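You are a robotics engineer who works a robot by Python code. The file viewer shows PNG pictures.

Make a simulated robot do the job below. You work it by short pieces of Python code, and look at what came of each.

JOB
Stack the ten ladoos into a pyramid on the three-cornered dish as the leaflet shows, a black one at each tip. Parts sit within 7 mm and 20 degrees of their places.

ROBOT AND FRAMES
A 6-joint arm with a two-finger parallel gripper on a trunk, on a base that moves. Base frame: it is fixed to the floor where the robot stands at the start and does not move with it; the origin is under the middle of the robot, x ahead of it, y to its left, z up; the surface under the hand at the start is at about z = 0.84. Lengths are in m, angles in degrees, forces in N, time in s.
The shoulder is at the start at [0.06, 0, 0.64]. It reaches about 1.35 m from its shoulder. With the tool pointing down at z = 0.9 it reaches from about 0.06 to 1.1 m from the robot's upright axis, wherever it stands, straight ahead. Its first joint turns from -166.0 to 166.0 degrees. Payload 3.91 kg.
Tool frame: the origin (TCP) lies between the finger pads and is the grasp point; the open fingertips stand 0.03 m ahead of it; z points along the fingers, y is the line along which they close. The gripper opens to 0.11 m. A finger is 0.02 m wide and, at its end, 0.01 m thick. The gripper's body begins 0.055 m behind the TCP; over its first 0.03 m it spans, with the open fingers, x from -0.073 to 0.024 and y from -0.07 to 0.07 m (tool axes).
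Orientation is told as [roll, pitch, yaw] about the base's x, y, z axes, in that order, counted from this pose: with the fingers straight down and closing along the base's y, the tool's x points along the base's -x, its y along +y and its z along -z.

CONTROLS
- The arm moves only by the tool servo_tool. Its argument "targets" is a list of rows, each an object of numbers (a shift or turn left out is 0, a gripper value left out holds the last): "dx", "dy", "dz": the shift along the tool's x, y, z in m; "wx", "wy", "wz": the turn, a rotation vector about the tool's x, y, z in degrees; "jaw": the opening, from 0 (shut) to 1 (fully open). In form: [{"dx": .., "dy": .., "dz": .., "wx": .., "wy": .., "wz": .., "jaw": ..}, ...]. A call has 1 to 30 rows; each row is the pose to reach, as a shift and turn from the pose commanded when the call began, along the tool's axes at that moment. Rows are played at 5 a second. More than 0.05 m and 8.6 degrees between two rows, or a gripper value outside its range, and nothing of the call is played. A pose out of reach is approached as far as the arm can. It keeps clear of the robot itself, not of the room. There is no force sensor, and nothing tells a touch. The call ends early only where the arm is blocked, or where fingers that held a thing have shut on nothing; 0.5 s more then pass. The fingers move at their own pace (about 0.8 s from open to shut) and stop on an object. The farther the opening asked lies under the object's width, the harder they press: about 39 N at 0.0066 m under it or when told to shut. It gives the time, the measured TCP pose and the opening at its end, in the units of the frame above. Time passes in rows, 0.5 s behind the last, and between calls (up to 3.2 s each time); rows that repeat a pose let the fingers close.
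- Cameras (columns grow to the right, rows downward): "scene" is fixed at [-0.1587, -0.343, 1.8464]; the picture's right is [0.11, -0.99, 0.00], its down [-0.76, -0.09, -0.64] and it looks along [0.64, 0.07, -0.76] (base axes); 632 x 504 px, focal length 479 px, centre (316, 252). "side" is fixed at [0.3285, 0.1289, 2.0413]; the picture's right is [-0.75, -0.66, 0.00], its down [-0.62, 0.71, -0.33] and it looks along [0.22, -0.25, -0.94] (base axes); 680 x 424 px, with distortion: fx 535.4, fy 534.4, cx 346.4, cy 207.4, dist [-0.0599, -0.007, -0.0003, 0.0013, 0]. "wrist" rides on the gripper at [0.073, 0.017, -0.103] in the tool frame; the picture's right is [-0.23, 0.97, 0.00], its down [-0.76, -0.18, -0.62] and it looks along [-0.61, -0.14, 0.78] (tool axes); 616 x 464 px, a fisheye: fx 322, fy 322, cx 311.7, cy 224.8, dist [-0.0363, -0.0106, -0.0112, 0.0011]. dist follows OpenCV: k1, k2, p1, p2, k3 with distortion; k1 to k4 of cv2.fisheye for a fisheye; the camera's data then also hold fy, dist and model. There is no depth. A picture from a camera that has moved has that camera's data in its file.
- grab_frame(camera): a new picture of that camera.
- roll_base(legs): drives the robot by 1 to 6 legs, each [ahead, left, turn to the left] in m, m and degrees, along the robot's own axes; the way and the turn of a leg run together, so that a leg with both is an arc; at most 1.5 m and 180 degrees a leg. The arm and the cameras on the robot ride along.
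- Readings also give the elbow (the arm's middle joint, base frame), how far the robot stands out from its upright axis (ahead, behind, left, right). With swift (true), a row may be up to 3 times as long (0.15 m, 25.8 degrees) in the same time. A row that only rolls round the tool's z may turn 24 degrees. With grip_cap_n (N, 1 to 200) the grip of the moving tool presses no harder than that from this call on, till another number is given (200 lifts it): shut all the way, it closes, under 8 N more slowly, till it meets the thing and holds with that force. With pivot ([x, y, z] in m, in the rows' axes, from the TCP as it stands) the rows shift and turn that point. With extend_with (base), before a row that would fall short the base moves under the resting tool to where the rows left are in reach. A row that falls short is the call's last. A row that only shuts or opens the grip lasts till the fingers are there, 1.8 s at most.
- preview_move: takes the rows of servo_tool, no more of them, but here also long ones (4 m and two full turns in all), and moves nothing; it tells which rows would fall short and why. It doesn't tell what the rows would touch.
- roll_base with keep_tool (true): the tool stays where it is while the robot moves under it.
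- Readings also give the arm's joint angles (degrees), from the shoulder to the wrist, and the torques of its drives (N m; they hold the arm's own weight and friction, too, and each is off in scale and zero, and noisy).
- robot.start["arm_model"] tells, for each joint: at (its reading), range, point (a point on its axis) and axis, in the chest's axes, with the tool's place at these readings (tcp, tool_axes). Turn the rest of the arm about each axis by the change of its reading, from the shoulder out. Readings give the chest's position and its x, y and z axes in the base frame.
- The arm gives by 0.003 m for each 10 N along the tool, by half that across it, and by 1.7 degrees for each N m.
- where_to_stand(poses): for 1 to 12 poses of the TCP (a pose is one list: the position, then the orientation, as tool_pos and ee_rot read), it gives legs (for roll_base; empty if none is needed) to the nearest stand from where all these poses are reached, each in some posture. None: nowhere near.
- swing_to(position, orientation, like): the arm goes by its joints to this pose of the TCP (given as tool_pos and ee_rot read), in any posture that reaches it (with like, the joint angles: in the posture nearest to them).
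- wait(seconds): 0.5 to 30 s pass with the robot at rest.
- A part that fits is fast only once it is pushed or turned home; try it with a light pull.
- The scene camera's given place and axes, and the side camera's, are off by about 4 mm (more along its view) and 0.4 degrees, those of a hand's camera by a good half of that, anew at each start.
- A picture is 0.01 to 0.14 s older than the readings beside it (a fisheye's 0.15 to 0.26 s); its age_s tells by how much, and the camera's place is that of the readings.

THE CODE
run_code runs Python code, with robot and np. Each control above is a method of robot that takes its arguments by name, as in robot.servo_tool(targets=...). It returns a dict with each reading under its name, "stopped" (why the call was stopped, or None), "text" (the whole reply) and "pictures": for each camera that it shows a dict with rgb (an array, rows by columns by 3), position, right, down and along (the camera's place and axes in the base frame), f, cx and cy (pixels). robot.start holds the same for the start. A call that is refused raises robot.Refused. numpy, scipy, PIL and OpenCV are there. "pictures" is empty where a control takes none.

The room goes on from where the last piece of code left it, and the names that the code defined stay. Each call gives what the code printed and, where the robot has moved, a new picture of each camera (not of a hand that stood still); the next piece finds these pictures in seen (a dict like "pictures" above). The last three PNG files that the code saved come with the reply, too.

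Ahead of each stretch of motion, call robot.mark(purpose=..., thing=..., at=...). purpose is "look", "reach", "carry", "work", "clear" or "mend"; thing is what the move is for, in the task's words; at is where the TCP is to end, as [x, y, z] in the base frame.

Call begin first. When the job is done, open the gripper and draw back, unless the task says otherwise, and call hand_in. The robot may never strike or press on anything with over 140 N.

Request:
begin()

```text
The code runs in /workdir/runs/start0.
clock: 0.0
tool_pos: [0.5676, -0.2132, 1.0814]
ee_rot: [0.1, 0.2, 0.0]
width: 0.1099
joint angles: [22.8, -4.4, 0.0, 93.5, 0.0, 90.8, -22.8]
joint torques: [1.28, -16.5, -1.0, -19.62, -0.01, -0.13, 0.03]
elbow: [0.0586, -0.0014, 1.2348]
robot x, y, heading: [-0.0024, -0.0004, -0.2]
stands out: [0.688, 0.305, 0.305, 0.305]
chest position: [0.061, -0.0001, 0.6397]
chest axes: [[1.0, 0.0, -0.0025], [0.0, 1.0, 0.0007], [0.0025, -0.0007, 1.0]]
at 0 s; pictures: scene, wrist, side
```

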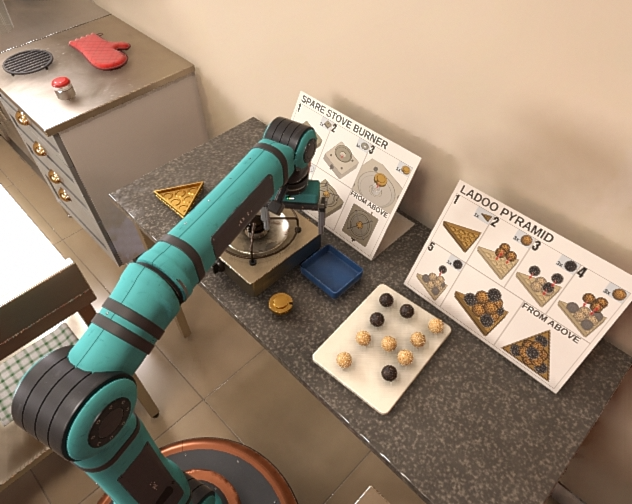

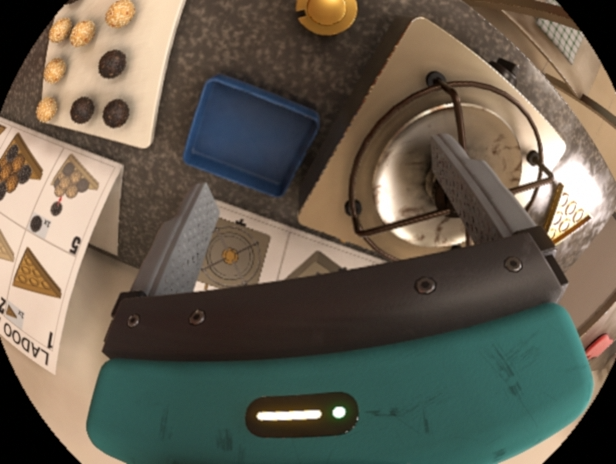

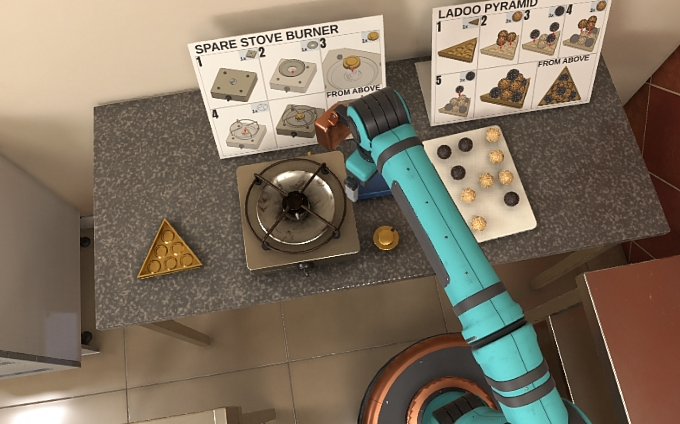

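```python
from PIL import Image
import cv2
s=robot.start
print({k:v for k,v in s.items() if k not in('pictures',)})
for c,p in s['pictures'].items():
    print(c,{k:v for k,v in p.items() if k!='rgb'})
def crop(p,box,sc,name):
    im=Image.fromarray(p['rgb'] if isinstance(p,dict) else p).crop(box)
    im=im.resize((int(im.width*sc),int(im.height*sc)),Image.LANCZOS); im.save(name)
P=s['pictures']
crop(P['scene'],(395,170,632,400),5,'a.png')
crop(P['side'],(420,0,620,135),6,'b.png')
crop(P['side'],(125,205,215,290),10,'c.png')
```

```text
{'stopped': None, 'text': 'clock: 0.0\ntool_pos: [0.5676, -0.2132, 1.0814]\nee_rot: [0.1, 0.2, 0.0]\nwidth: 0.1099\njoint angles: [22.8, -4.4, 0.0, 93.5, 0.0, 90.8, -22.8]\njoint torques: [1.28, -16.5, -1.0, -19.62, -0.01, -0.13, 0.03]\nelbow: [0.0586, -0.0014, 1.2348]\nrobot x, y, heading: [-0.0024, -0.0004, -0.2]\nstands out: [0.688, 0.305, 0.305, 0.305]\nchest position: [0.061, -0.0001, 0.6397]\nchest axes: [[1.0, 0.0, -0.0025], [0.0, 1.0, 0.0007], [0.0025, -0.0007, 1.0]]', 'clock': 0.0, 'tool_pos': [0.5676, -0.2132, 1.0814], 'ee_rot': [0.1, 0.2, 0.0], 'width': 0.1099, 'joint angles': [22.8, -4.4, 0.0, 93.5, 0.0, 90.8, -22.8], 'joint torques': [1.28, -16.5, -1.0, -19.62, -0.01, -0.13, 0.03], 'elbow': [0.0586, -0.0014, 1.2348], 'robot x, y, heading': [-0.0024, -0.0004, -0.2], 'stands out': [0.688, 0.305, 0.305, 0.305], 'chest position': [0.061, -0.0001, 0.6397], 'chest axes': [[1.0, 0.0, -0.0025], [0.0, 1.0, 0.0007], [0.0025, -0.0007, 1.0]], 'arm_model': {'at': [22.77, -4.36, 0.0, 93.53, 0.03, 90.76, -22.77], 'range': [[-164.0, 164.0], [-84.0, 118.0], [0.0, 0.0], [2.0, 147.0], [-164.0, 164.0], [-115.0, 115.0], [-172.0, 172.0]], 'point': [[-0.0012, 0.0003, -0.1493], [-0.0016, 0.0004, 0.0007], [-0.0145, 0.0058, 0.178], [-0.0022, 0.0004,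 0.5953], [0.1585, -0.067, 0.6445], [0.5016, -0.211, 0.6509], [0.5018, -0.2111, 0.5809]], 'axis': [[0.0025, -0.0007, -1.0], [0.387, 0.9221, 0.0004], [0.0, 0.0, 0.0], [0.387, 0.9221, 0.0004], [0.9219, -0.387, 0.0172], [0.387, 0.9221, 0.0009], [0.004, -0.0007, -1.0]], 'slides': [False, False, False, False, False, False, False], 'tcp': [0.5024, -0.2112, 0.4459], 'tool_axes': [[-1.0, 0.0, -0.004], [0.0, 1.0, -0.0007], [0.004, -0.0007, -1.0]]}}
scene {'position': array([-0.1587, -0.343 ,  1.8464]), 'right': array([ 0.1113, -0.9938,  0.    ]), 'down': array([-0.7596, -0.0851, -0.6448]), 'along': array([ 0.6408,  0.0717, -0.7644]), 'f': 479.3, 'cx': 316.0, 'cy': 252.0, 'age_s': 0.023}
wrist {'position': array([ 0.494 , -0.1959,  1.1847]), 'right': array([0.2265, 0.974 , 0.0012]), 'down': array([ 0.7624, -0.1781,  0.622 ]), 'along': array([ 0.6061, -0.1399, -0.783 ]), 'f': 322.0, 'cx': 311.7, 'cy': 224.8, 'fy': 322.0, 'dist': array([-0.0363, -0.0106, -0.0112,  0.0011]), 'model': 'fisheye', 'age_s': 0.233}
side {'position': array([0.3285, 0.1289, 2.0413]), 'right': array([-0.75  , -0.6614,  0.    ]), 'down': array([-0.6234,  0.7069, -0.3341]), 'along': array([ 0.221 , -0.2506, -0.9425]), 'f': 535.4, 'cx': 346.4, 'cy': 207.4, 'fy': 534.4, 'dist': array([-0.0599, -0.007 , -0.0003,  0.0013,  0.    ]), 'model': 'radial', 'age_s': 0.036}
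at 0 s; pictures: a.png, b.png, c.png
```

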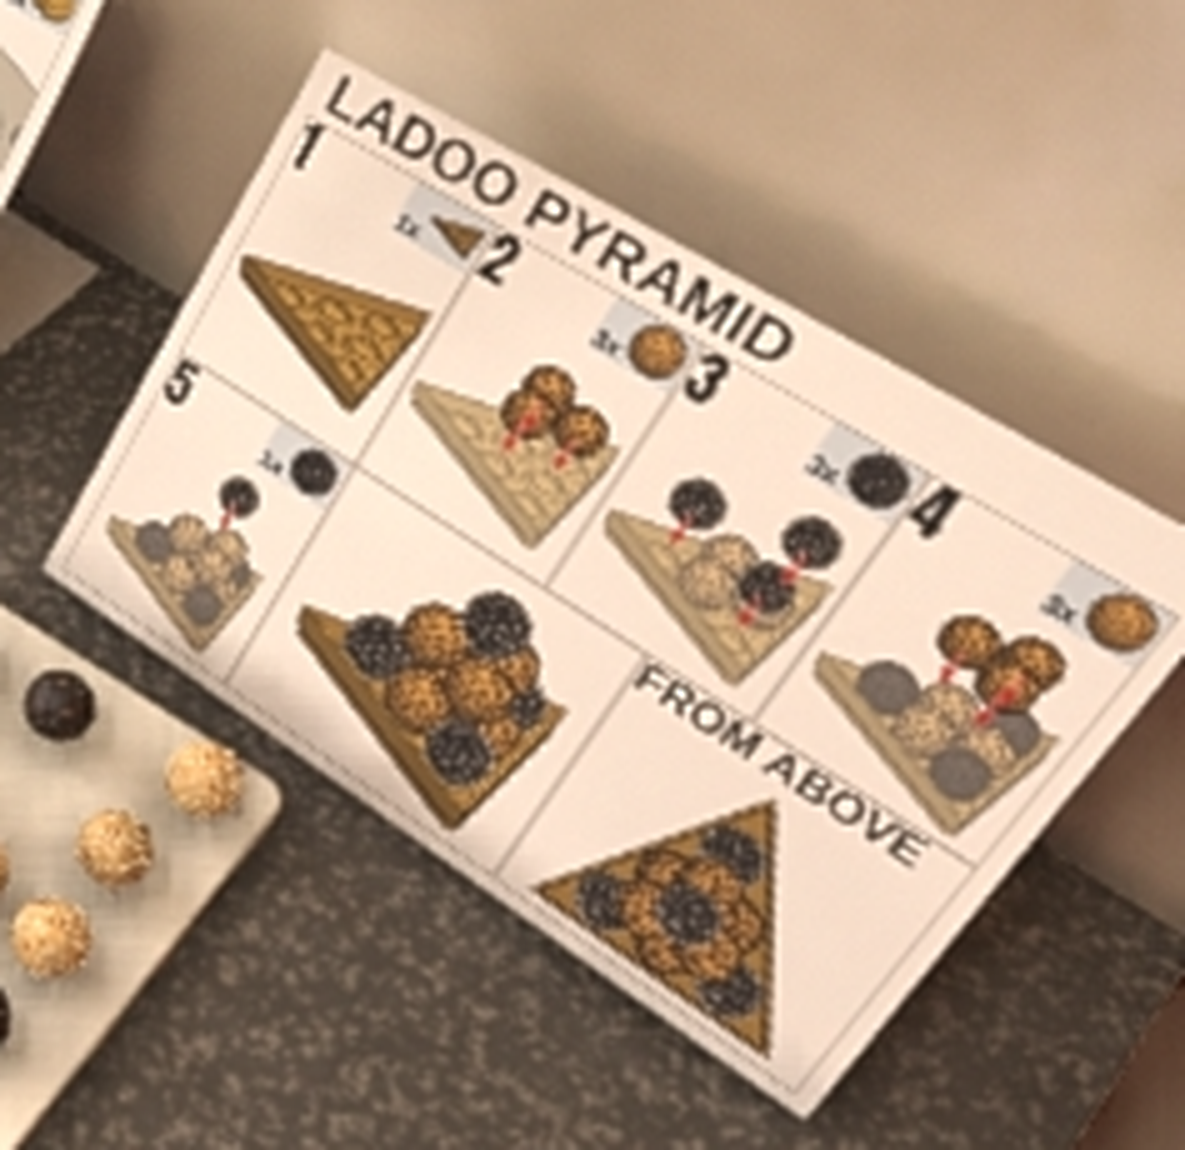

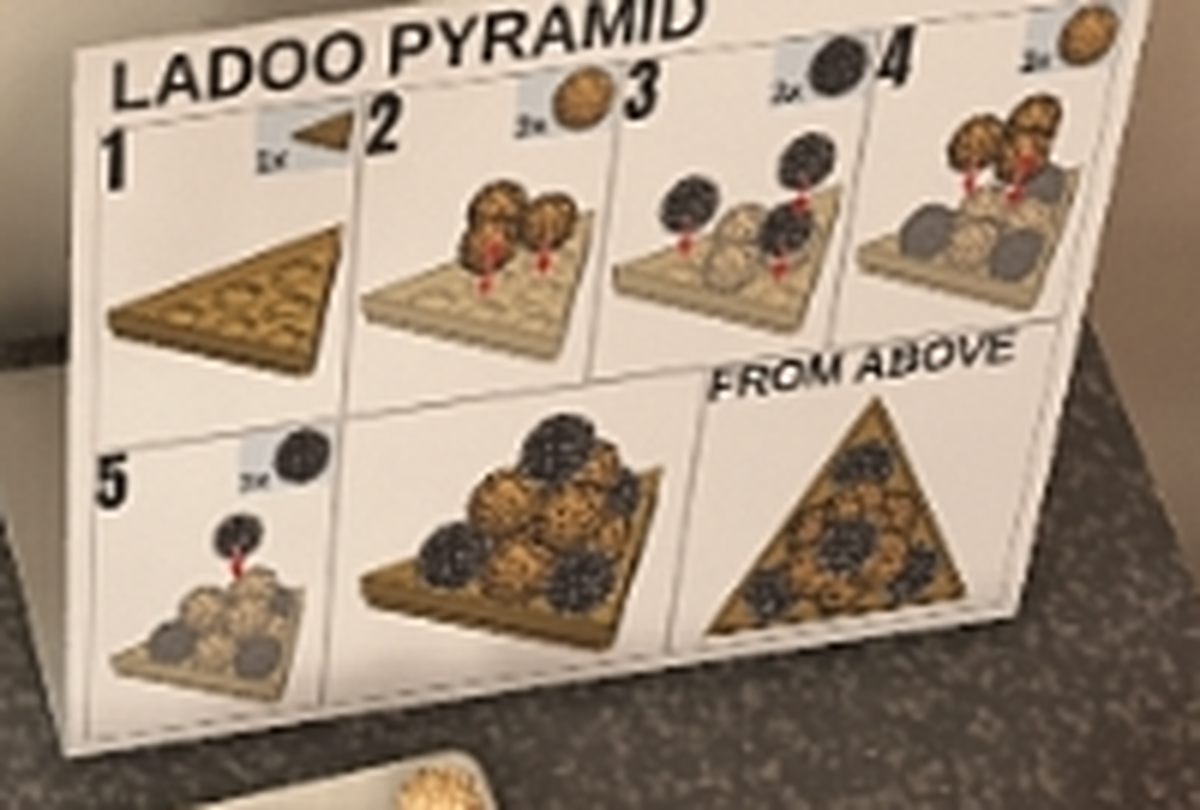

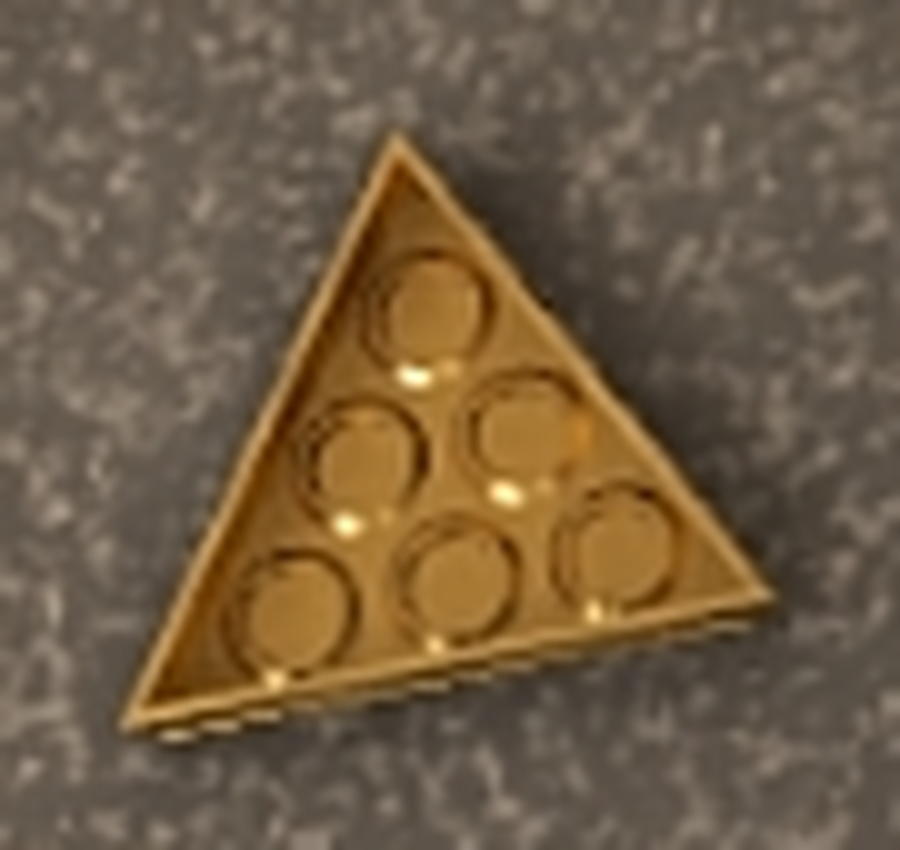

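```python
from scipy.spatial.transform import Rotation as Rot
from scipy.optimize import least_squares
def Kof(p): return np.array([[p['f'],0,p['cx']],[0,p.get('fy',p['f']),p['cy']],[0,0,1.]])
def Rof(p):
    R=np.stack([p['right'],p['down'],p['along']],1).astype(float)
    u,_,vt=np.linalg.svd(R); return u@vt
def ray(p,uv):
    uv=np.array(uv,float).reshape(-1,1,2); K=Kof(p); m=p.get('model')
    if m=='fisheye': n=cv2.fisheye.undistortPoints(uv,K,np.array(p['dist'],float))
    elif m: n=cv2.undistortPoints(uv,K,np.array(p['dist'],float))
    else: n=cv2.undistortPoints(uv,K,np.zeros(5))
    n=n.reshape(-1,2); d=np.c_[n,np.ones(len(n))]@Rof(p).T
    return d/np.linalg.norm(d,axis=1,keepdims=True)
def proj(p,X):
    X=np.array(X,float).reshape(-1,3); c=(X-p['position'])@Rof(p); K=Kof(p); m=p.get('model')
    if m=='fisheye': u,_=cv2.fisheye.projectPoints(c.reshape(-1,1,3),np.zeros(3),np.zeros(3),K,np.array(p['dist'],float))
    else: u,_=cv2.projectPoints(c,np.zeros(3),np.zeros(3),K,np.array(p['dist'],float) if m else np.zeros(5))
    return u.reshape(-1,2)
def onz(p,uv,z):
    d=ray(p,uv); return p['position']+d*((z-p['position'][2])/d[:,2:3])
def tri(obs):
    A=np.zeros((3,3));b=np.zeros(3)
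    for p,uv in obs:
        d=ray(p,uv)[0]; M=np.eye(3)-np.outer(d,d); A+=M; b+=M@p['position']
    X=np.linalg.solve(A,b)
    return X,[np.round(proj(p,X)[0]-uv,1) for p,uv in obs]
np.set_printoptions(precision=4,suppress=True,linewidth=150)
def avg(cam,n=8):
    ps=[robot.grab_frame(camera=cam)['pictures'][cam] for i in range(n)]
    p=dict(ps[-1]); p['f32']=np.mean([q['rgb'].astype(np.float32) for q in ps],0); p['rgb']=np.clip(p['f32']+.5,0,255).astype(np.uint8); 
    return p
r=robot.grab_frame(camera='side'); print(r['text'])
print(np.abs(r['pictures']['side']['rgb'].astype(float)-P['side']['rgb']).mean())
crop(P['scene'],(305,275,465,420),7,'a.png')
crop(P['side'],(420,115,550,250),8,'b.png')
crop(P['wrist'],(0,0,200,160),6,'c.png')
```

```text
taken
0.8254994450610433
at 0 s; pictures: a.png, b.png, c.png
```

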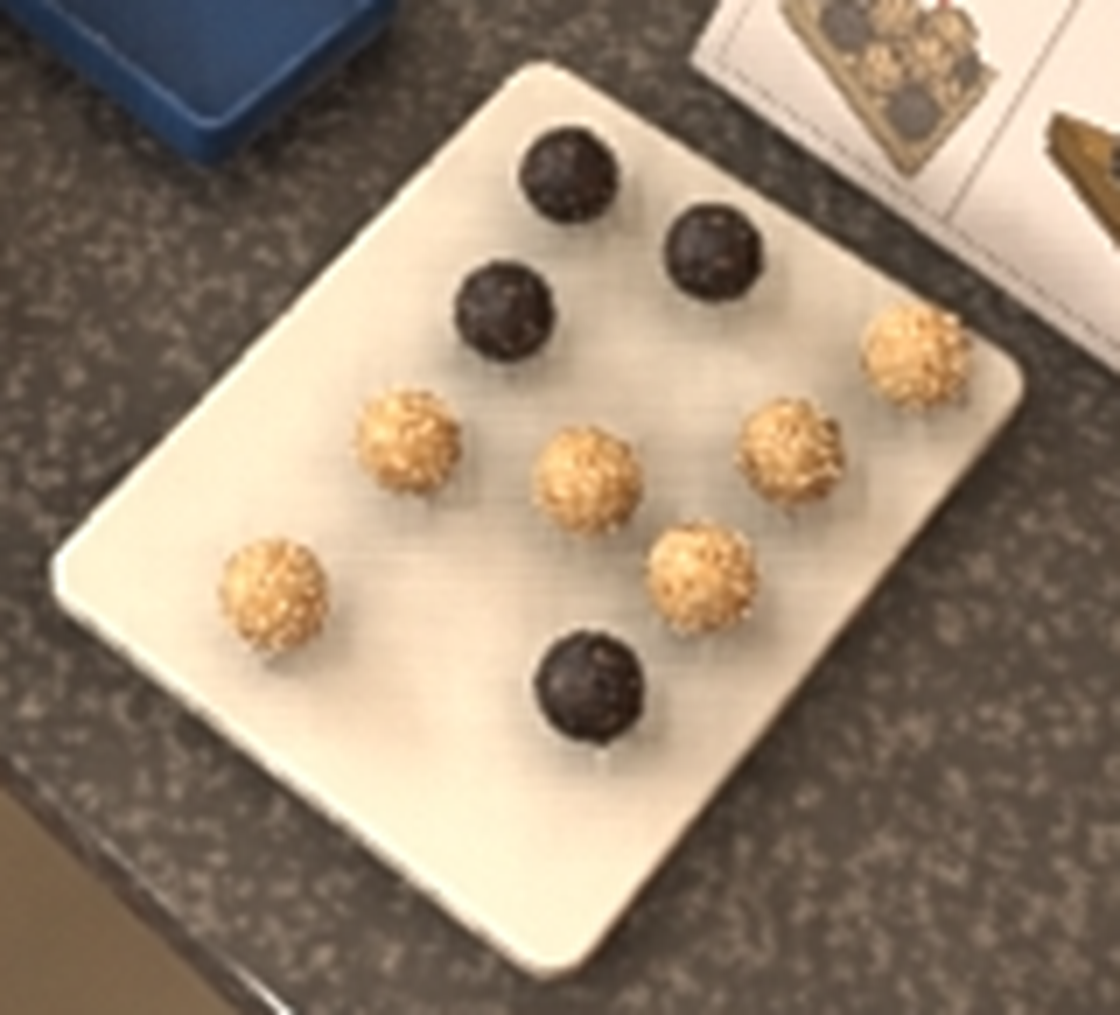

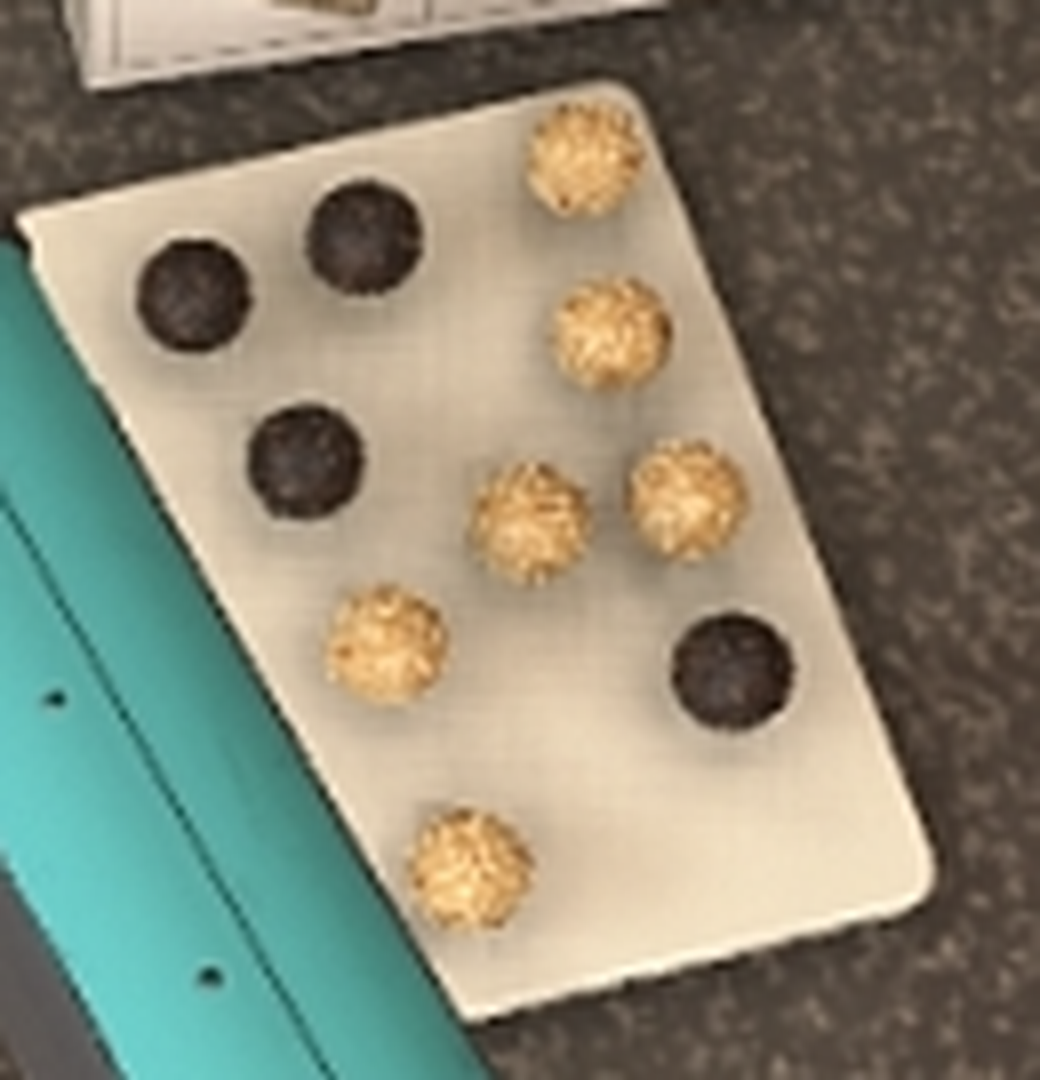

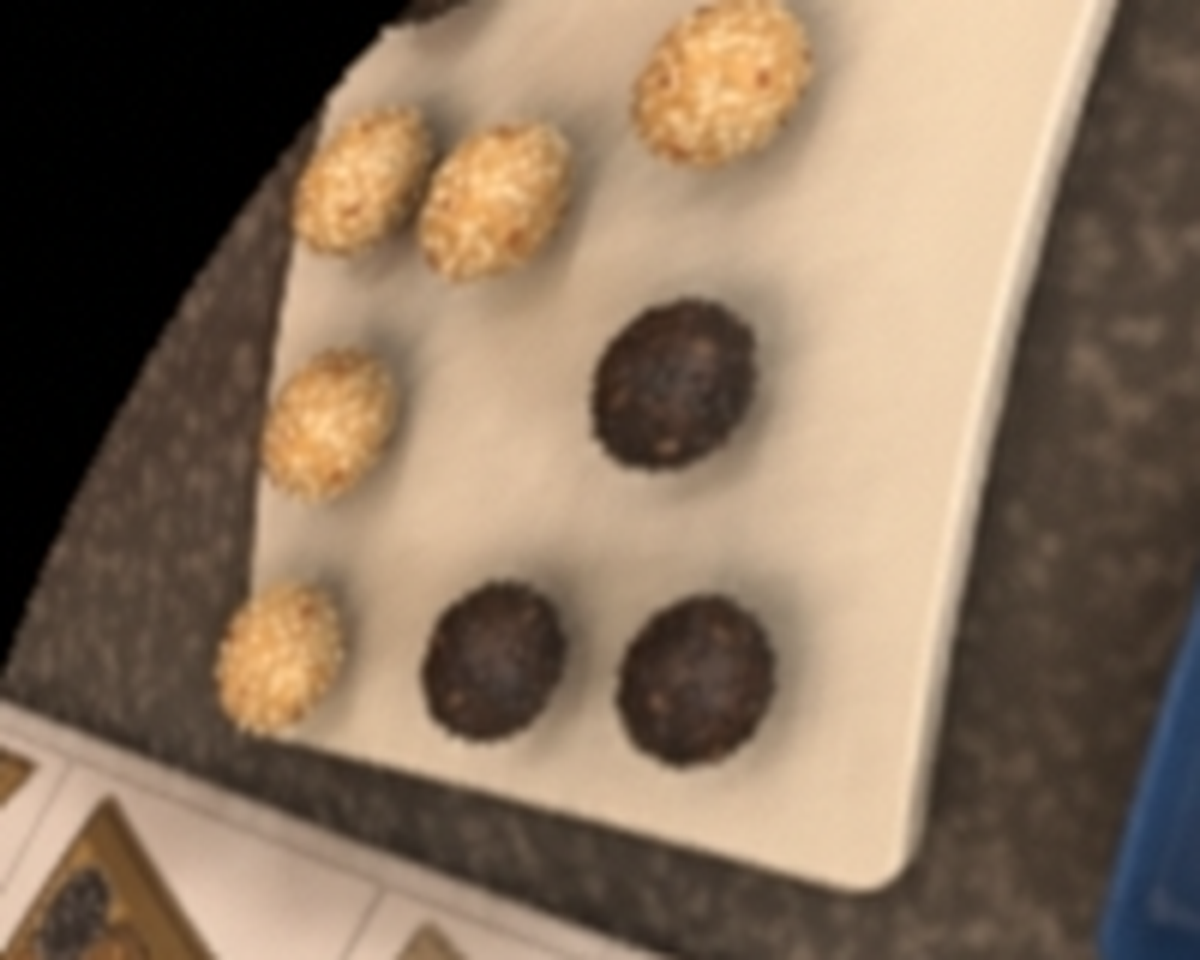

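```python
sc_={'K1':(569,175),'K2':(714,252),'K3':(505,311),'K4':(590,686),'G1':(917,356),'G2':(792,451),'G3':(702,577),'G4':(587,480),'G5':(408,441),'G6':(274,594)}
sd_={'K1':(194,295),'K2':(365,238),'K3':(306,462),'K4':(732,671),'G1':(585,159),'G2':(611,334),'G3':(687,499),'G4':(531,522),'G5':(387,644),'G6':(470,870)}
wr_={'K1':(696,681),'K2':(494,661),'K3':(674,384),'G1':(281,658),'G2':(330,425),'G3':(362,181),'G4':(496,201),'G5':(722,80)}
B0={}
for k in sc_:
    o=[(P['scene'],np.array(sc_[k])/7+(305,275)),(P['side'],np.array(sd_[k])/8+(420,115))]
    X,e=tri(o); print(k,X,e)
    if k in wr_:
        o.append((P['wrist'],np.array(wr_[k])/6)); X,e=tri(o); print('    ',X,e)
    B0[k]=X
for k in ['K1','K4']:
    print(np.dot(B0[k]-P['side']['position'],P['side']['along'])*(115 if k=='K1' else 120)/8/535)
crop(P['scene'],(140,168,220,230),12,'a.png')
crop(P['wrist'],(520,160,616,260),10,'b.png')
```

```text
K1 [ 0.518  -0.4395  0.8817] [array([ 0.2, -0.1]), array([-0. ,  0.2])]
     [ 0.524  -0.441   0.8694] [array([0.3, 0.7]), array([-2.5,  0.5]), array([-3.7,  0. ])]
K2 [ 0.4911 -0.4888  0.882 ] [array([ 0.1, -0.1]), array([-0. ,  0.1])]
     [ 0.4974 -0.4915  0.8683] [array([0.3, 1. ]), array([-2.6,  0.3]), array([-3.2,  0.1])]
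K3 [ 0.46   -0.4188  0.8815] [array([ 0.1, -0.1]), array([-0. ,  0.1])]
     [ 0.4655 -0.4202  0.8688] [array([0.2, 0.9]), array([-2.5,  0.4]), array([-3.8,  0.1])]
K4 [ 0.3267 -0.449   0.8809] [array([ 0., -0.]), array([-0. ,  0.1])]
G1 [ 0.4573 -0.5553  0.8816] [array([-0.1,  0. ]), array([ 0. , -0.1])]
     [ 0.4637 -0.5596  0.867 ] [array([0.5, 1.2]), array([-2.6, -0. ]), array([-2.4, -0.2])]
G2 [ 0.4169 -0.5132  0.881 ] [array([-0.,  0.]), array([ 0., -0.])]
     [ 0.4224 -0.5167  0.8667] [array([0.4, 1.2]), array([-2.5,  0.1]), array([-2.5,  0.2])]
G3 [ 0.3682 -0.484   0.8813] [array([ 0.1, -0.1]), array([-0. ,  0.2])]
     [ 0.3728 -0.487   0.8672] [array([0.6, 1.2]), array([-2.5,  0.4]), array([-2.6,  0.5])]
G4 [ 0.3985 -0.4471  0.882 ] [array([ 0.1, -0.1]), array([-0. ,  0.1])]
     [ 0.4037 -0.4495  0.8681] [array([0.5, 1.1]), array([-2.6,  0.3]), array([-3.1,  0.1])]
G5 [ 0.4073 -0.3889  0.8806] [array([ 0.1, -0.1]), array([-0. ,  0.2])]
     [ 0.4119 -0.3898  0.8684] [array([0.2, 0.9]), array([-2.4,  0.5]), array([-3.9,  0.3])]
G6 [ 0.3477 -0.3494  0.8803] [array([ 0.1, -0.1]), array([-0. ,  0.2])]
0.03467519426701043
0.03471398669227728
at 0 s; pictures: a.png, b.png
```

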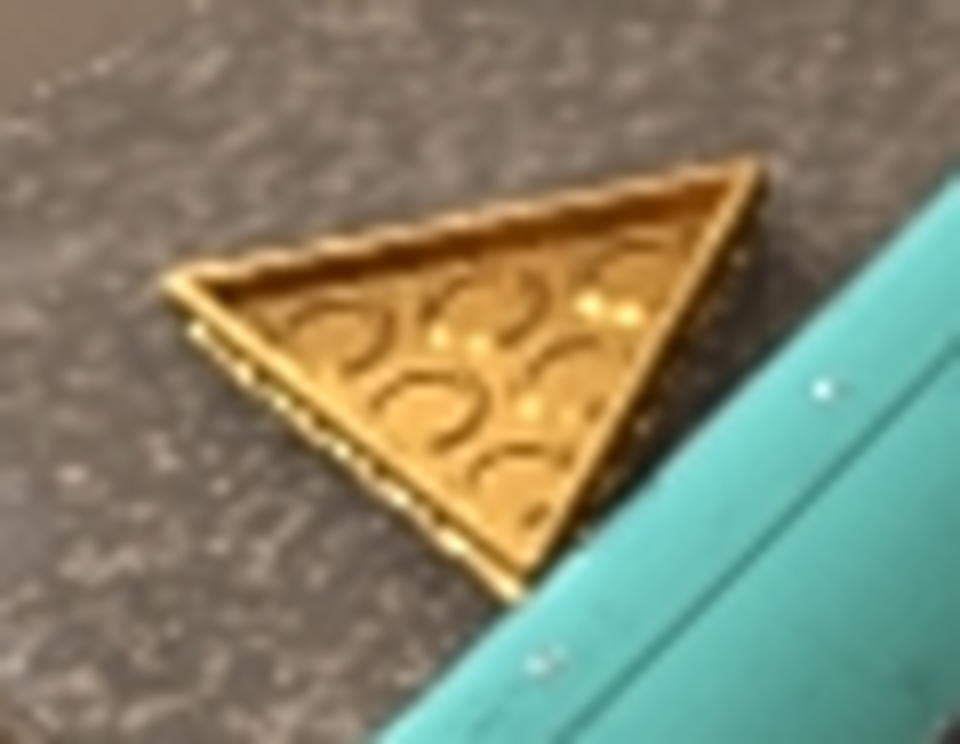

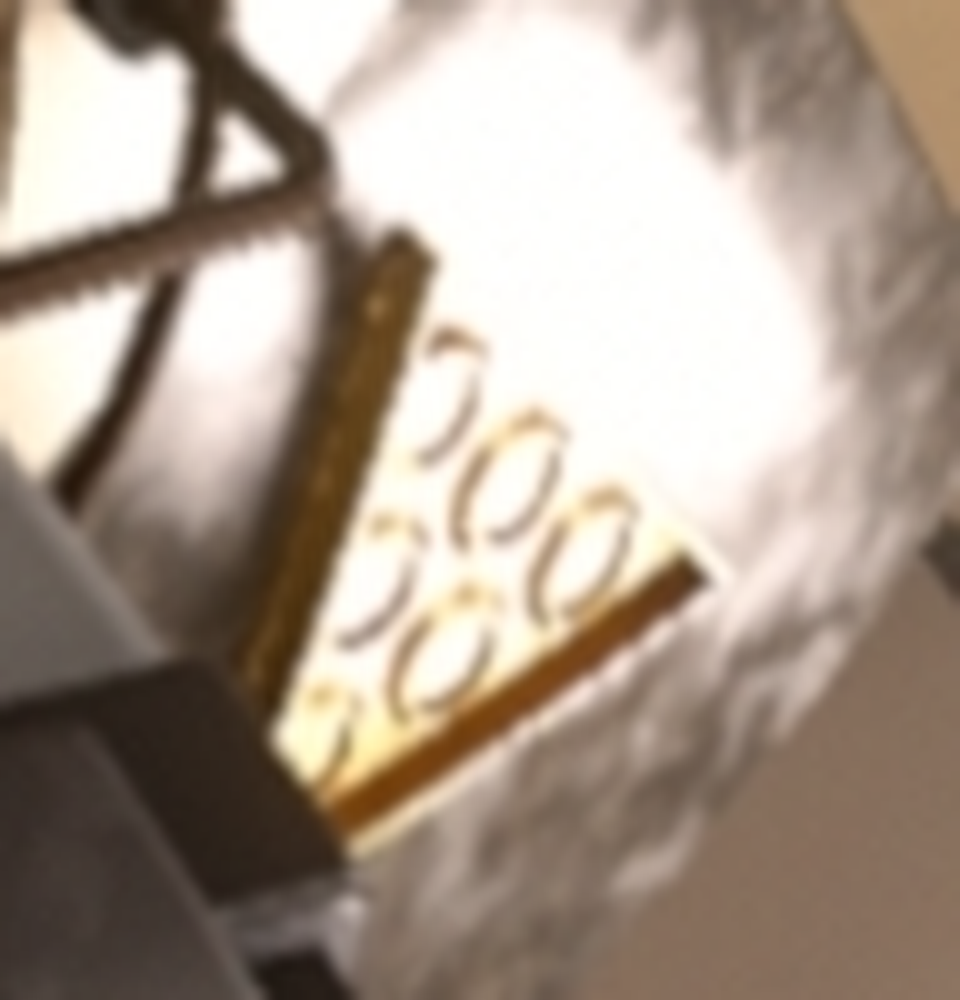

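```python
dsd={'A':(395,128),'B':(120,727),'C':(779,598)}
dsc={'A':(762,155),'B':(160,280),'C':(535,577)}
D0={}
for k in dsd:
    X,e=tri([(P['scene'],np.array(dsc[k])/12+(140,168)),(P['side'],np.array(dsd[k])/10+(125,205))]); D0[k]=X; print(k,X,e)
print([np.linalg.norm(D0[a]-D0[b]) for a,b in ['AB','BC','CA']])
rings=np.array([(430,315),(362,463),(530,434),(292,614),(459,583),(621,550)])/10+(125,205)
R_=onz(P['side'],rings,0.85); print(R_); print([np.linalg.norm(R_[a]-R_[b]) for a,b in [(0,1),(0,2),(1,2),(1,3),(3,4),(4,5),(2,5)]])
crop(P['scene'],(200,80,440,330),4.5,'a.png')
crop(P['side'],(180,5,420,285),4,'b.png')
crop(P['wrist'],(0,0,616,464),2,'c.png')
```

```text
A [0.8999 0.1177 0.8744] [array([ 0.4, -0.3]), array([-0. ,  0.7])]
B [0.8428 0.2557 0.8703] [array([ 0.7, -0.4]), array([-0.1,  1. ])]
C [0.7541 0.135  0.8681] [array([ 0.4, -0.3]), array([-0. ,  0.7])]
[np.float64(0.14939535936669238), np.float64(0.14980197789100003), np.float64(0.14701001239342432)]
[[0.8725 0.1419 0.85  ]
 [0.8579 0.1767 0.85  ]
 [0.8336 0.1458 0.85  ]
 [0.8434 0.2118 0.85  ]
 [0.8198 0.1809 0.85  ]
 [0.7974 0.1506 0.85  ]]
[np.float64(0.03775504877780016), np.float64(0.03913774702977487), np.float64(0.03937194710505622), np.float64(0.03792592440301386), np.float64(0.03886385820355405), np.float64(0.03775727897233611), np.float64(0.03650783261467243)]
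at 0 s; pictures: a.png, b.png, c.png
```

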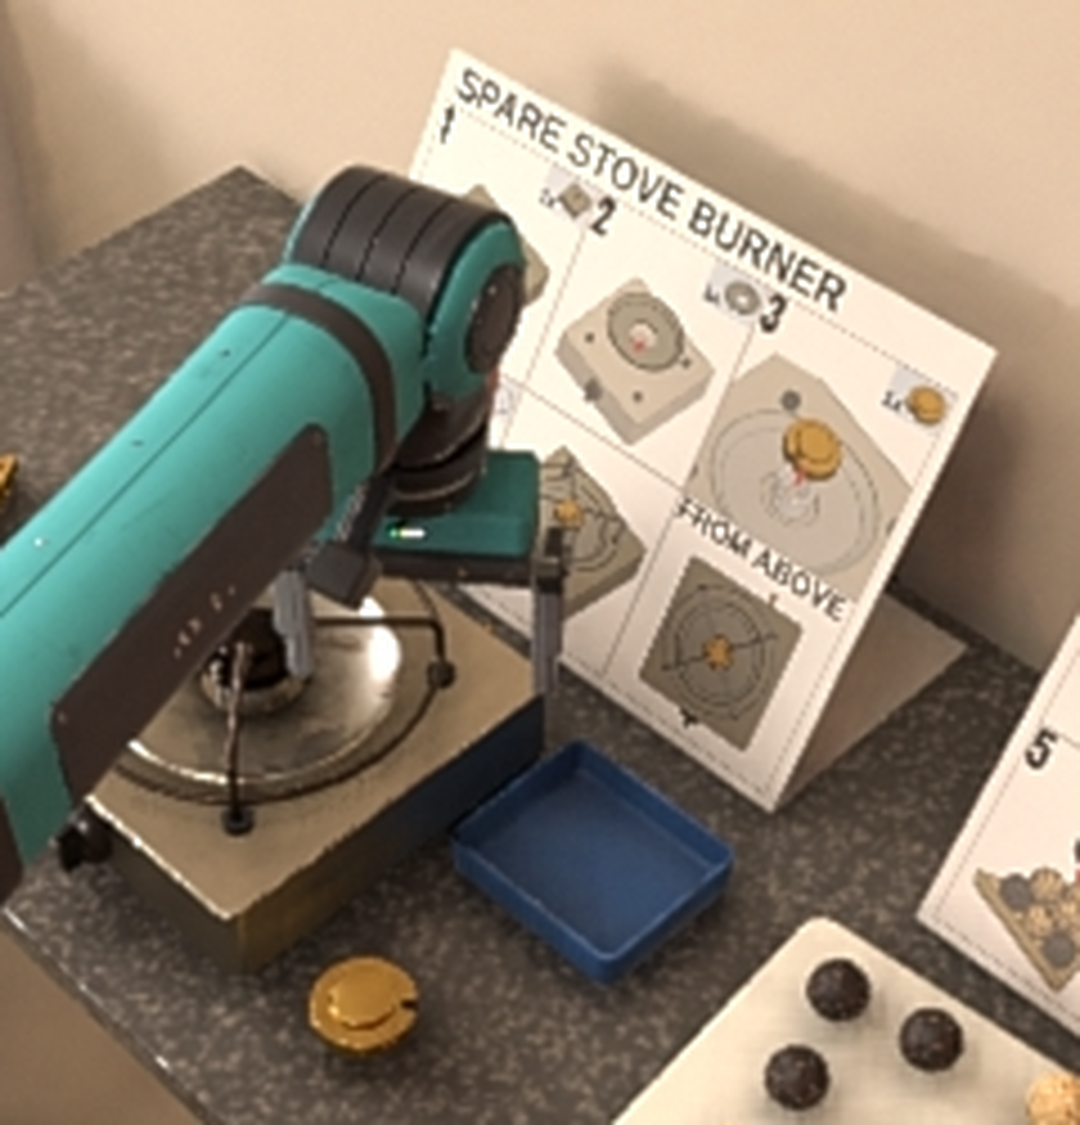

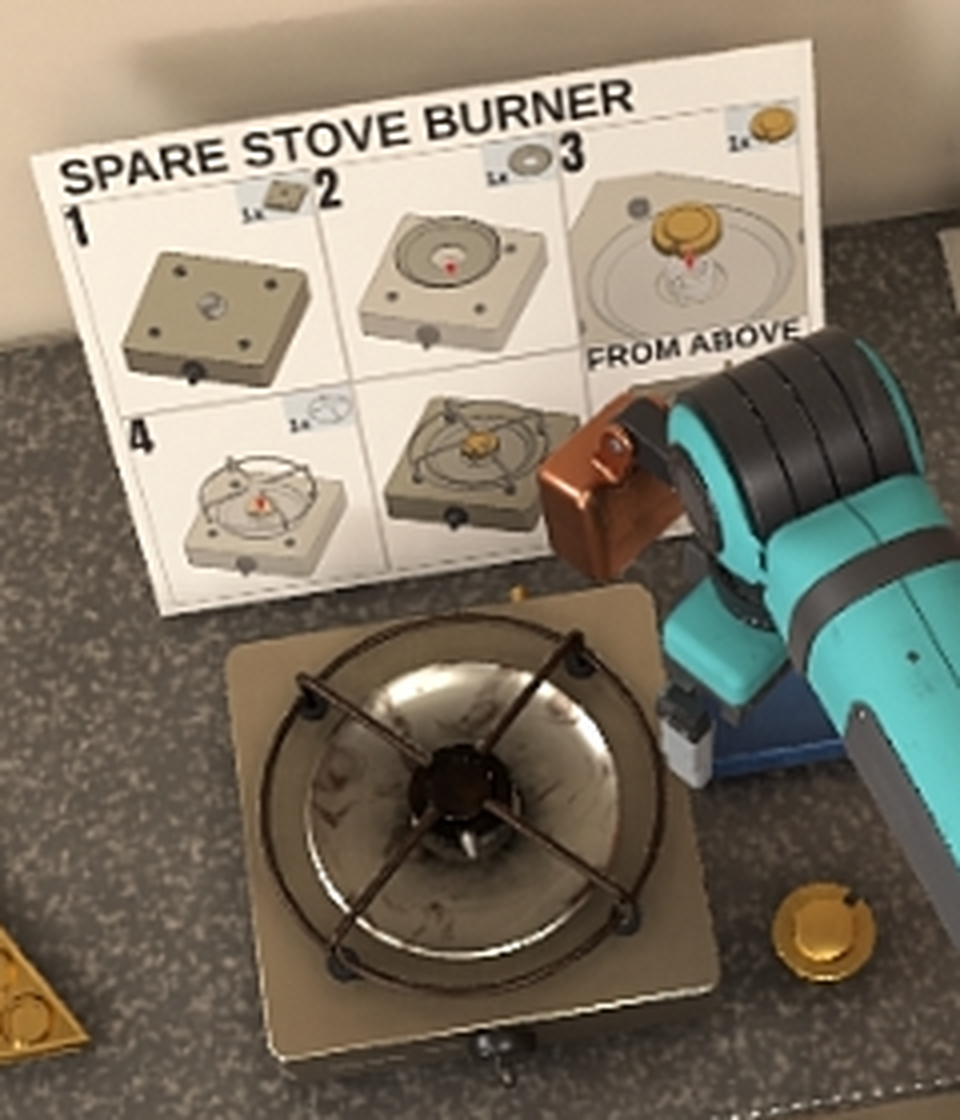

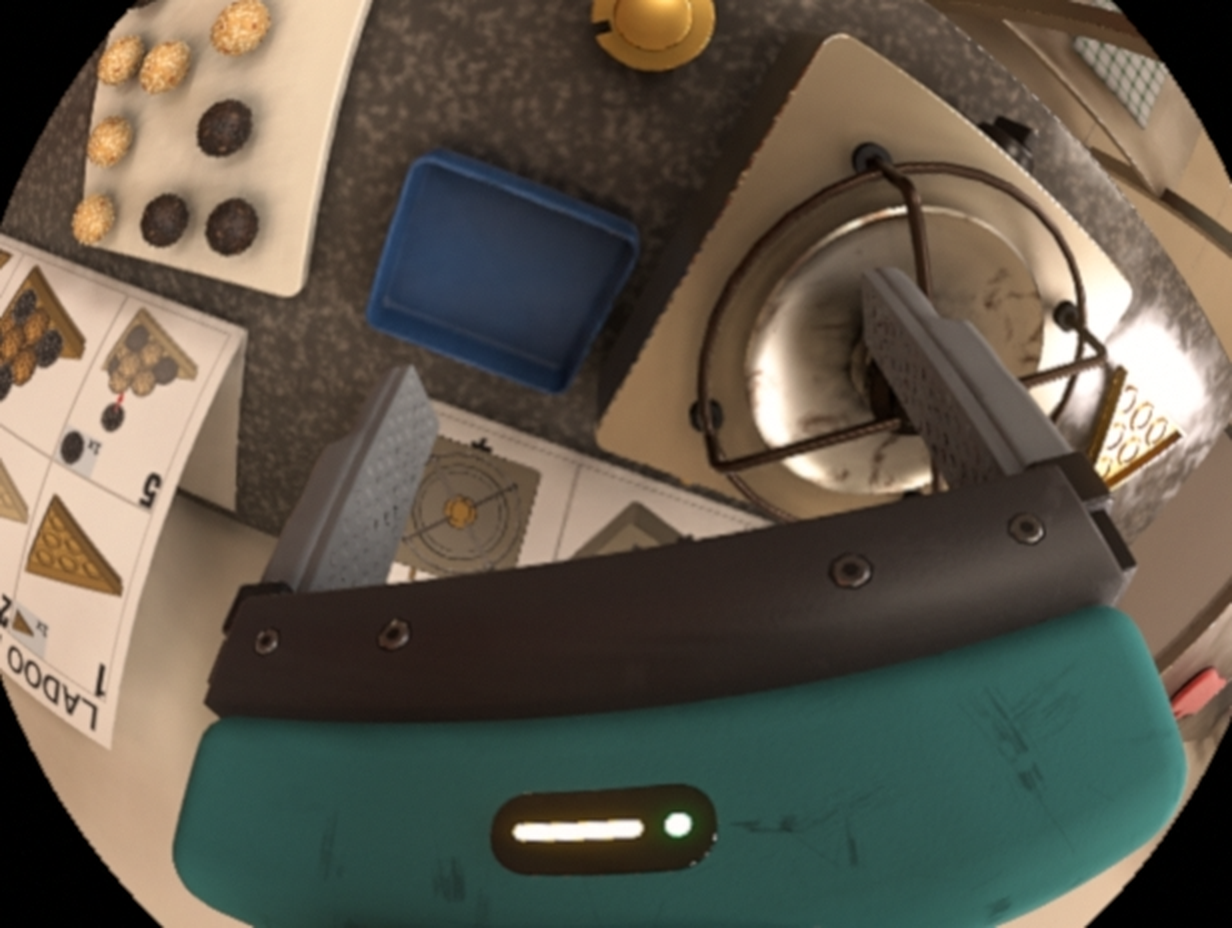

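```python
R0=np.diag([-1.,1,-1])
def Rtool(rpy): return Rot.from_euler('xyz',rpy,degrees=True).as_matrix()@R0
Rt=Rtool(s['ee_rot']); print(Rt.T@(P['wrist']['position']-s['tool_pos']), Rt.T@Rof(P['wrist']))
V={'scene':P['scene'],'side':P['side'],'w0':P['wrist']}
OBS=[] # (view, point, uv, sigma)
for k in sc_:
    OBS.append(('scene',k,np.array(sc_[k])/7+(305,275),.3)); OBS.append(('side',k,np.array(sd_[k])/8+(420,115),.3))
    if k in wr_: OBS.append(('w0',k,np.array(wr_[k])/6,.4))
fs=lambda u:np.array(u)/4.5+(200,80); fd=lambda u:np.array(u)/4+(180,5); fw=lambda u:np.array(u)/2
ex={'L1tl':(fs((453,48)),fd((30,156)),None),'L1tr':(fs((997,352)),fd((811,40)),None),
'ffr':(fs((237,822)),fd((626,917)),fw((872,158))),'fbr':(fs((441,673)),fd((579,660)),fw((706,415))),'ffl':(None,fd((343,963)),fw((1067,316))),
'L2bl':(fs((917,916)),np.array((88,90))/8+(420,115),fw((247,330))),'L2tl':(np.array((325,47))/5+(395,170),np.array((75,50))/6+(420,0),fw((110,749))),
'L2br':(np.array((806,1118))/5+(395,170),np.array((1017,617))/6+(420,0),None),
'pb':(fs((718,652)),None,fw((460,512))),'pc':(fs((567,512)),fd((481,444)),None),'pd':(fs((926,403)),fd((773,123)),None),
'gr':(fs((439,623)),fd((577,636)),fw((718,465))),
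'A':(np.array(dsc['A'])/12+(140,168),np.array(dsd['A'])/10+(125,205),None),
'B':(np.array(dsc['B'])/12+(140,168),np.array(dsd['B'])/10+(125,205),np.array((735,578))/10+(520,160)),
'C':(np.array(dsc['C'])/12+(140,168),np.array(dsd['C'])/10+(125,205),np.array((435,258))/10+(520,160))}
for k,t in ex.items():
    for v,u in zip(['scene','side','w0'],t):
        if u is not None: OBS.append((v,k,u,.7))
def corr(p,c):
    R=Rof(p); q=dict(p); R2=R@Rot.from_rotvec(c[3:6]).as_matrix()
    q['position']=p['position']+R@c[:3]; q['right'],q['down'],q['along']=R2.T; return q
def fproj(p,X):
    c=(np.array(X,float).reshape(-1,3)-p['position'])@np.stack([p['right'],p['down'],p['along']],1); m=p.get('model')
    if m=='fisheye':
        r=np.hypot(c[:,0],c[:,1])+1e-12; th=np.arctan2(r,c[:,2]); k=p['dist']; td=th*(1+k[0]*th**2+k[1]*th**4+k[2]*th**6+k[3]*th**8); n=c[:,:2]*(td/r)[:,None]
    else:
        n=c[:,:2]/c[:,2:]
        if m:
            k=p['dist']; x,y=n.T; r2=x*x+y*y; f=1+k[0]*r2+k[1]*r2**2+k[4]*r2**3
            n=np.c_[x*f+2*k[2]*x*y+k[3]*(r2+2*x*x),y*f+k[2]*(r2+2*y*y)+2*k[3]*x*y]
    return n*[p['f'],p.get('fy',p['f'])]+[p['cx'],p['cy']]
CAL={'scene':np.zeros(6),'side':np.zeros(6),'wrist':np.zeros(6)}; PT={}; VC={}
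def BA(verbose=True,extra=None):
    global VC
    names=sorted({o[1] for o in OBS}); names=[n for n in names if sum(o[1]==n for o in OBS)>1]
    for n in names:
        if n not in PT: PT[n]=tri([(V[o[0]],o[2]) for o in OBS if o[1]==n])[0]
    ws=[v for v in V if v[0]=='w']
    by={v:[o for o in OBS if o[0]==v and o[1] in names] for v in V}
    by={v:(np.array([names.index(o[1]) for o in l]),np.array([o[2] for o in l]),np.array([o[3] for o in l])) for v,l in by.items() if l}
    x0=np.r_[CAL['scene'],CAL['side'],CAL['wrist'],np.zeros(6*len(ws)),np.concatenate([PT[n] for n in names])]
    d=np.radians; sg=np.r_[[.003,.003,.005],[d(.3)]*3,[.003,.003,.005],[d(.3)]*3,[.0017,.0017,.003],[d(.18)]*3,np.tile(np.r_[[.0004]*3,[d(.08)]*3],len(ws))]
    n0=len(sg)
    def cams(x):
        C={'scene':corr(V['scene'],x[:6]),'side':corr(V['side'],x[6:12])}
        for i,w in enumerate(ws): C[w]=corr(V[w],x[12:18]+x[18+6*i:24+6*i])
        return C
    def f(x):
        C=cams(x); X=x[n0:].reshape(-1,3); r=[x[:n0]/sg]
        for v,(i,u,sg_) in by.items(): r.append(((fproj(C[v],X[i])-u)/sg_[:,None]).ravel())
        if extra: r.append(extra(x[12:18],C,dict(zip(names,X))))
        return np.concatenate(r)
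    so=least_squares(f,x0,x_scale=1e-3,loss='soft_l1',f_scale=2.); x=so.x
    sd=np.sqrt(np.diag(np.linalg.inv(so.jac.T@so.jac)))
    CAL['scene'],CAL['side'],CAL['wrist']=x[:6],x[6:12],x[12:18]; VC=cams(x)
    for i,n in enumerate(names): PT[n]=x[n0+3*i:n0+3*i+3]
    if verbose:
        for i,c in enumerate(CAL): print(c,CAL[c][:3]*1e3,np.degrees(CAL[c][3:]),'sd',sd[6*i:6*i+3]*1e3)
        for i,n in enumerate(names): print(n,PT[n],np.round(sd[n0+3*i:n0+3*i+3]*1e3,1))
        X=x[n0:].reshape(-1,3)
        for v,(i,u,sg_) in by.items(): print(v,'rms',np.sqrt(np.mean((fproj(VC[v],X[i])-u)**2)).round(2), (np.r_[x[18+6*ws.index(v):21+6*ws.index(v)]*1e3,np.degrees(x[21+6*ws.index(v):24+6*ws.index(v)])].round(2) if v in ws else ''))
BA()
# finger tips drawn into the pictures
def draw(p,pts,box,sc,name,lines=()):
    im=Image.fromarray(p['rgb']).crop(box); im=np.array(im.resize((int(im.width*sc),int(im.height*sc)),Image.LANCZOS))
    if len(pts):
        for u in (fproj(p,pts)-box[:2])*sc: cv2.circle(im,tuple(int(round(a)) for a in u),3,(255,0,0),-1)
    for L in lines:
        u=(fproj(p,L)-box[:2])*sc; cv2.polylines(im,[np.round((u-.5)*16).astype(np.int32)],False,(0,255,255),1,cv2.LINE_AA,4)
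    Image.fromarray(im).save(name)
tp=np.array([[x,y,z] for x in(-.01,.01) for y in(-.065,-.055,.055,.065) for z in (0.03,0,-.03)])
W=s['tool_pos']+tp@Rt.T
draw(VC['w0'],W,(100,100,600,330),2.5,'a.png'); draw(VC['scene'],W,(240,170,340,250),10,'b.png'); draw(VC['side'],W,(300,90,400,220),8,'c.png')
```

```text
[ 0.074   0.0175 -0.103 ] [[-0.2265 -0.7603 -0.6088]
 [ 0.974  -0.177  -0.1413]
 [-0.0003 -0.625   0.7806]]
scene [0.2798 0.6122 2.2221] [-0.0719 -0.0931  0.0642] sd [2.4943 2.7093 3.8978]
side [-1.1226  1.9643 -1.4031] [-0.0851 -0.3283 -0.2384] sd [2.7552 2.8104 3.871 ]
wrist [-0.5748  0.4328 -0.3999] [ 0.0641 -0.0895  0.0757] sd [1.6041 1.6119 2.8927]
A [0.9115 0.1266 0.8589] [5.4 3.1 6.6]
B [0.8524 0.2657 0.857 ] [4.3 3.4 4.9]
C [0.762  0.1432 0.8562] [3.7 2.9 4.6]
G1 [ 0.4648 -0.5563  0.8662] [2.6 2.9 4. ]
G2 [ 0.4236 -0.5135  0.8659] [2.5 2.7 3.9]
G3 [ 0.374  -0.4839  0.8664] [2.4 2.6 3.9]
G4 [ 0.4048 -0.4467  0.8669] [2.4 2.5 3.8]
G5 [ 0.4129 -0.3872  0.8664] [2.4 2.3 3.8]
G6 [ 0.3525 -0.3476  0.867 ] [2.4 2.3 4. ]
K1 [ 0.5254 -0.4386  0.8669] [2.6 2.5 3.9]
K2 [ 0.4986 -0.4887  0.8667] [2.6 2.7 3.9]
K3 [ 0.4667 -0.4177  0.8666] [2.5 2.4 3.9]
K4 [ 0.3318 -0.4485  0.8667] [2.4 2.5 4.1]
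L1tl [ 1.0462 -0.1633  1.1043] [5.7 2.8 4.9]
L1tr [ 0.7857 -0.4932  1.1023] [4.  3.2 4.2]
L2bl [ 0.5994 -0.4849  0.8409] [3.1 3.2 4.8]
L2br [ 0.3354 -0.814   0.8421] [3.3 4.9 6.3]
L2tl [ 0.7164 -0.5787  1.1033] [3.2 3.1 3.3]
fbr [ 0.6946 -0.1985  0.9093] [3.7 2.1 4.9]
ffl [0.6687 0.021  0.9118] [3.1 2.6 4.1]
ffr [ 0.5694 -0.1011  0.9129] [2.7 2.2 4.3]
gr [ 0.6925 -0.197   0.9531] [3.6 2.  4.3]
pb [ 0.7381 -0.3591  0.9014] [4.7 3.1 5.4]
pc [ 0.8289 -0.2592  0.9217] [4.5 2.7 5.5]
pd [ 0.7822 -0.4601  1.0667] [4.  3.1 4.4]
scene rms 0.15 
side rms 0.17 
w0 rms 0.12 [-0.03  0.02 -0.01  0.01 -0.02  0.01]
at 0 s; pictures: a.png, b.png, c.png
```

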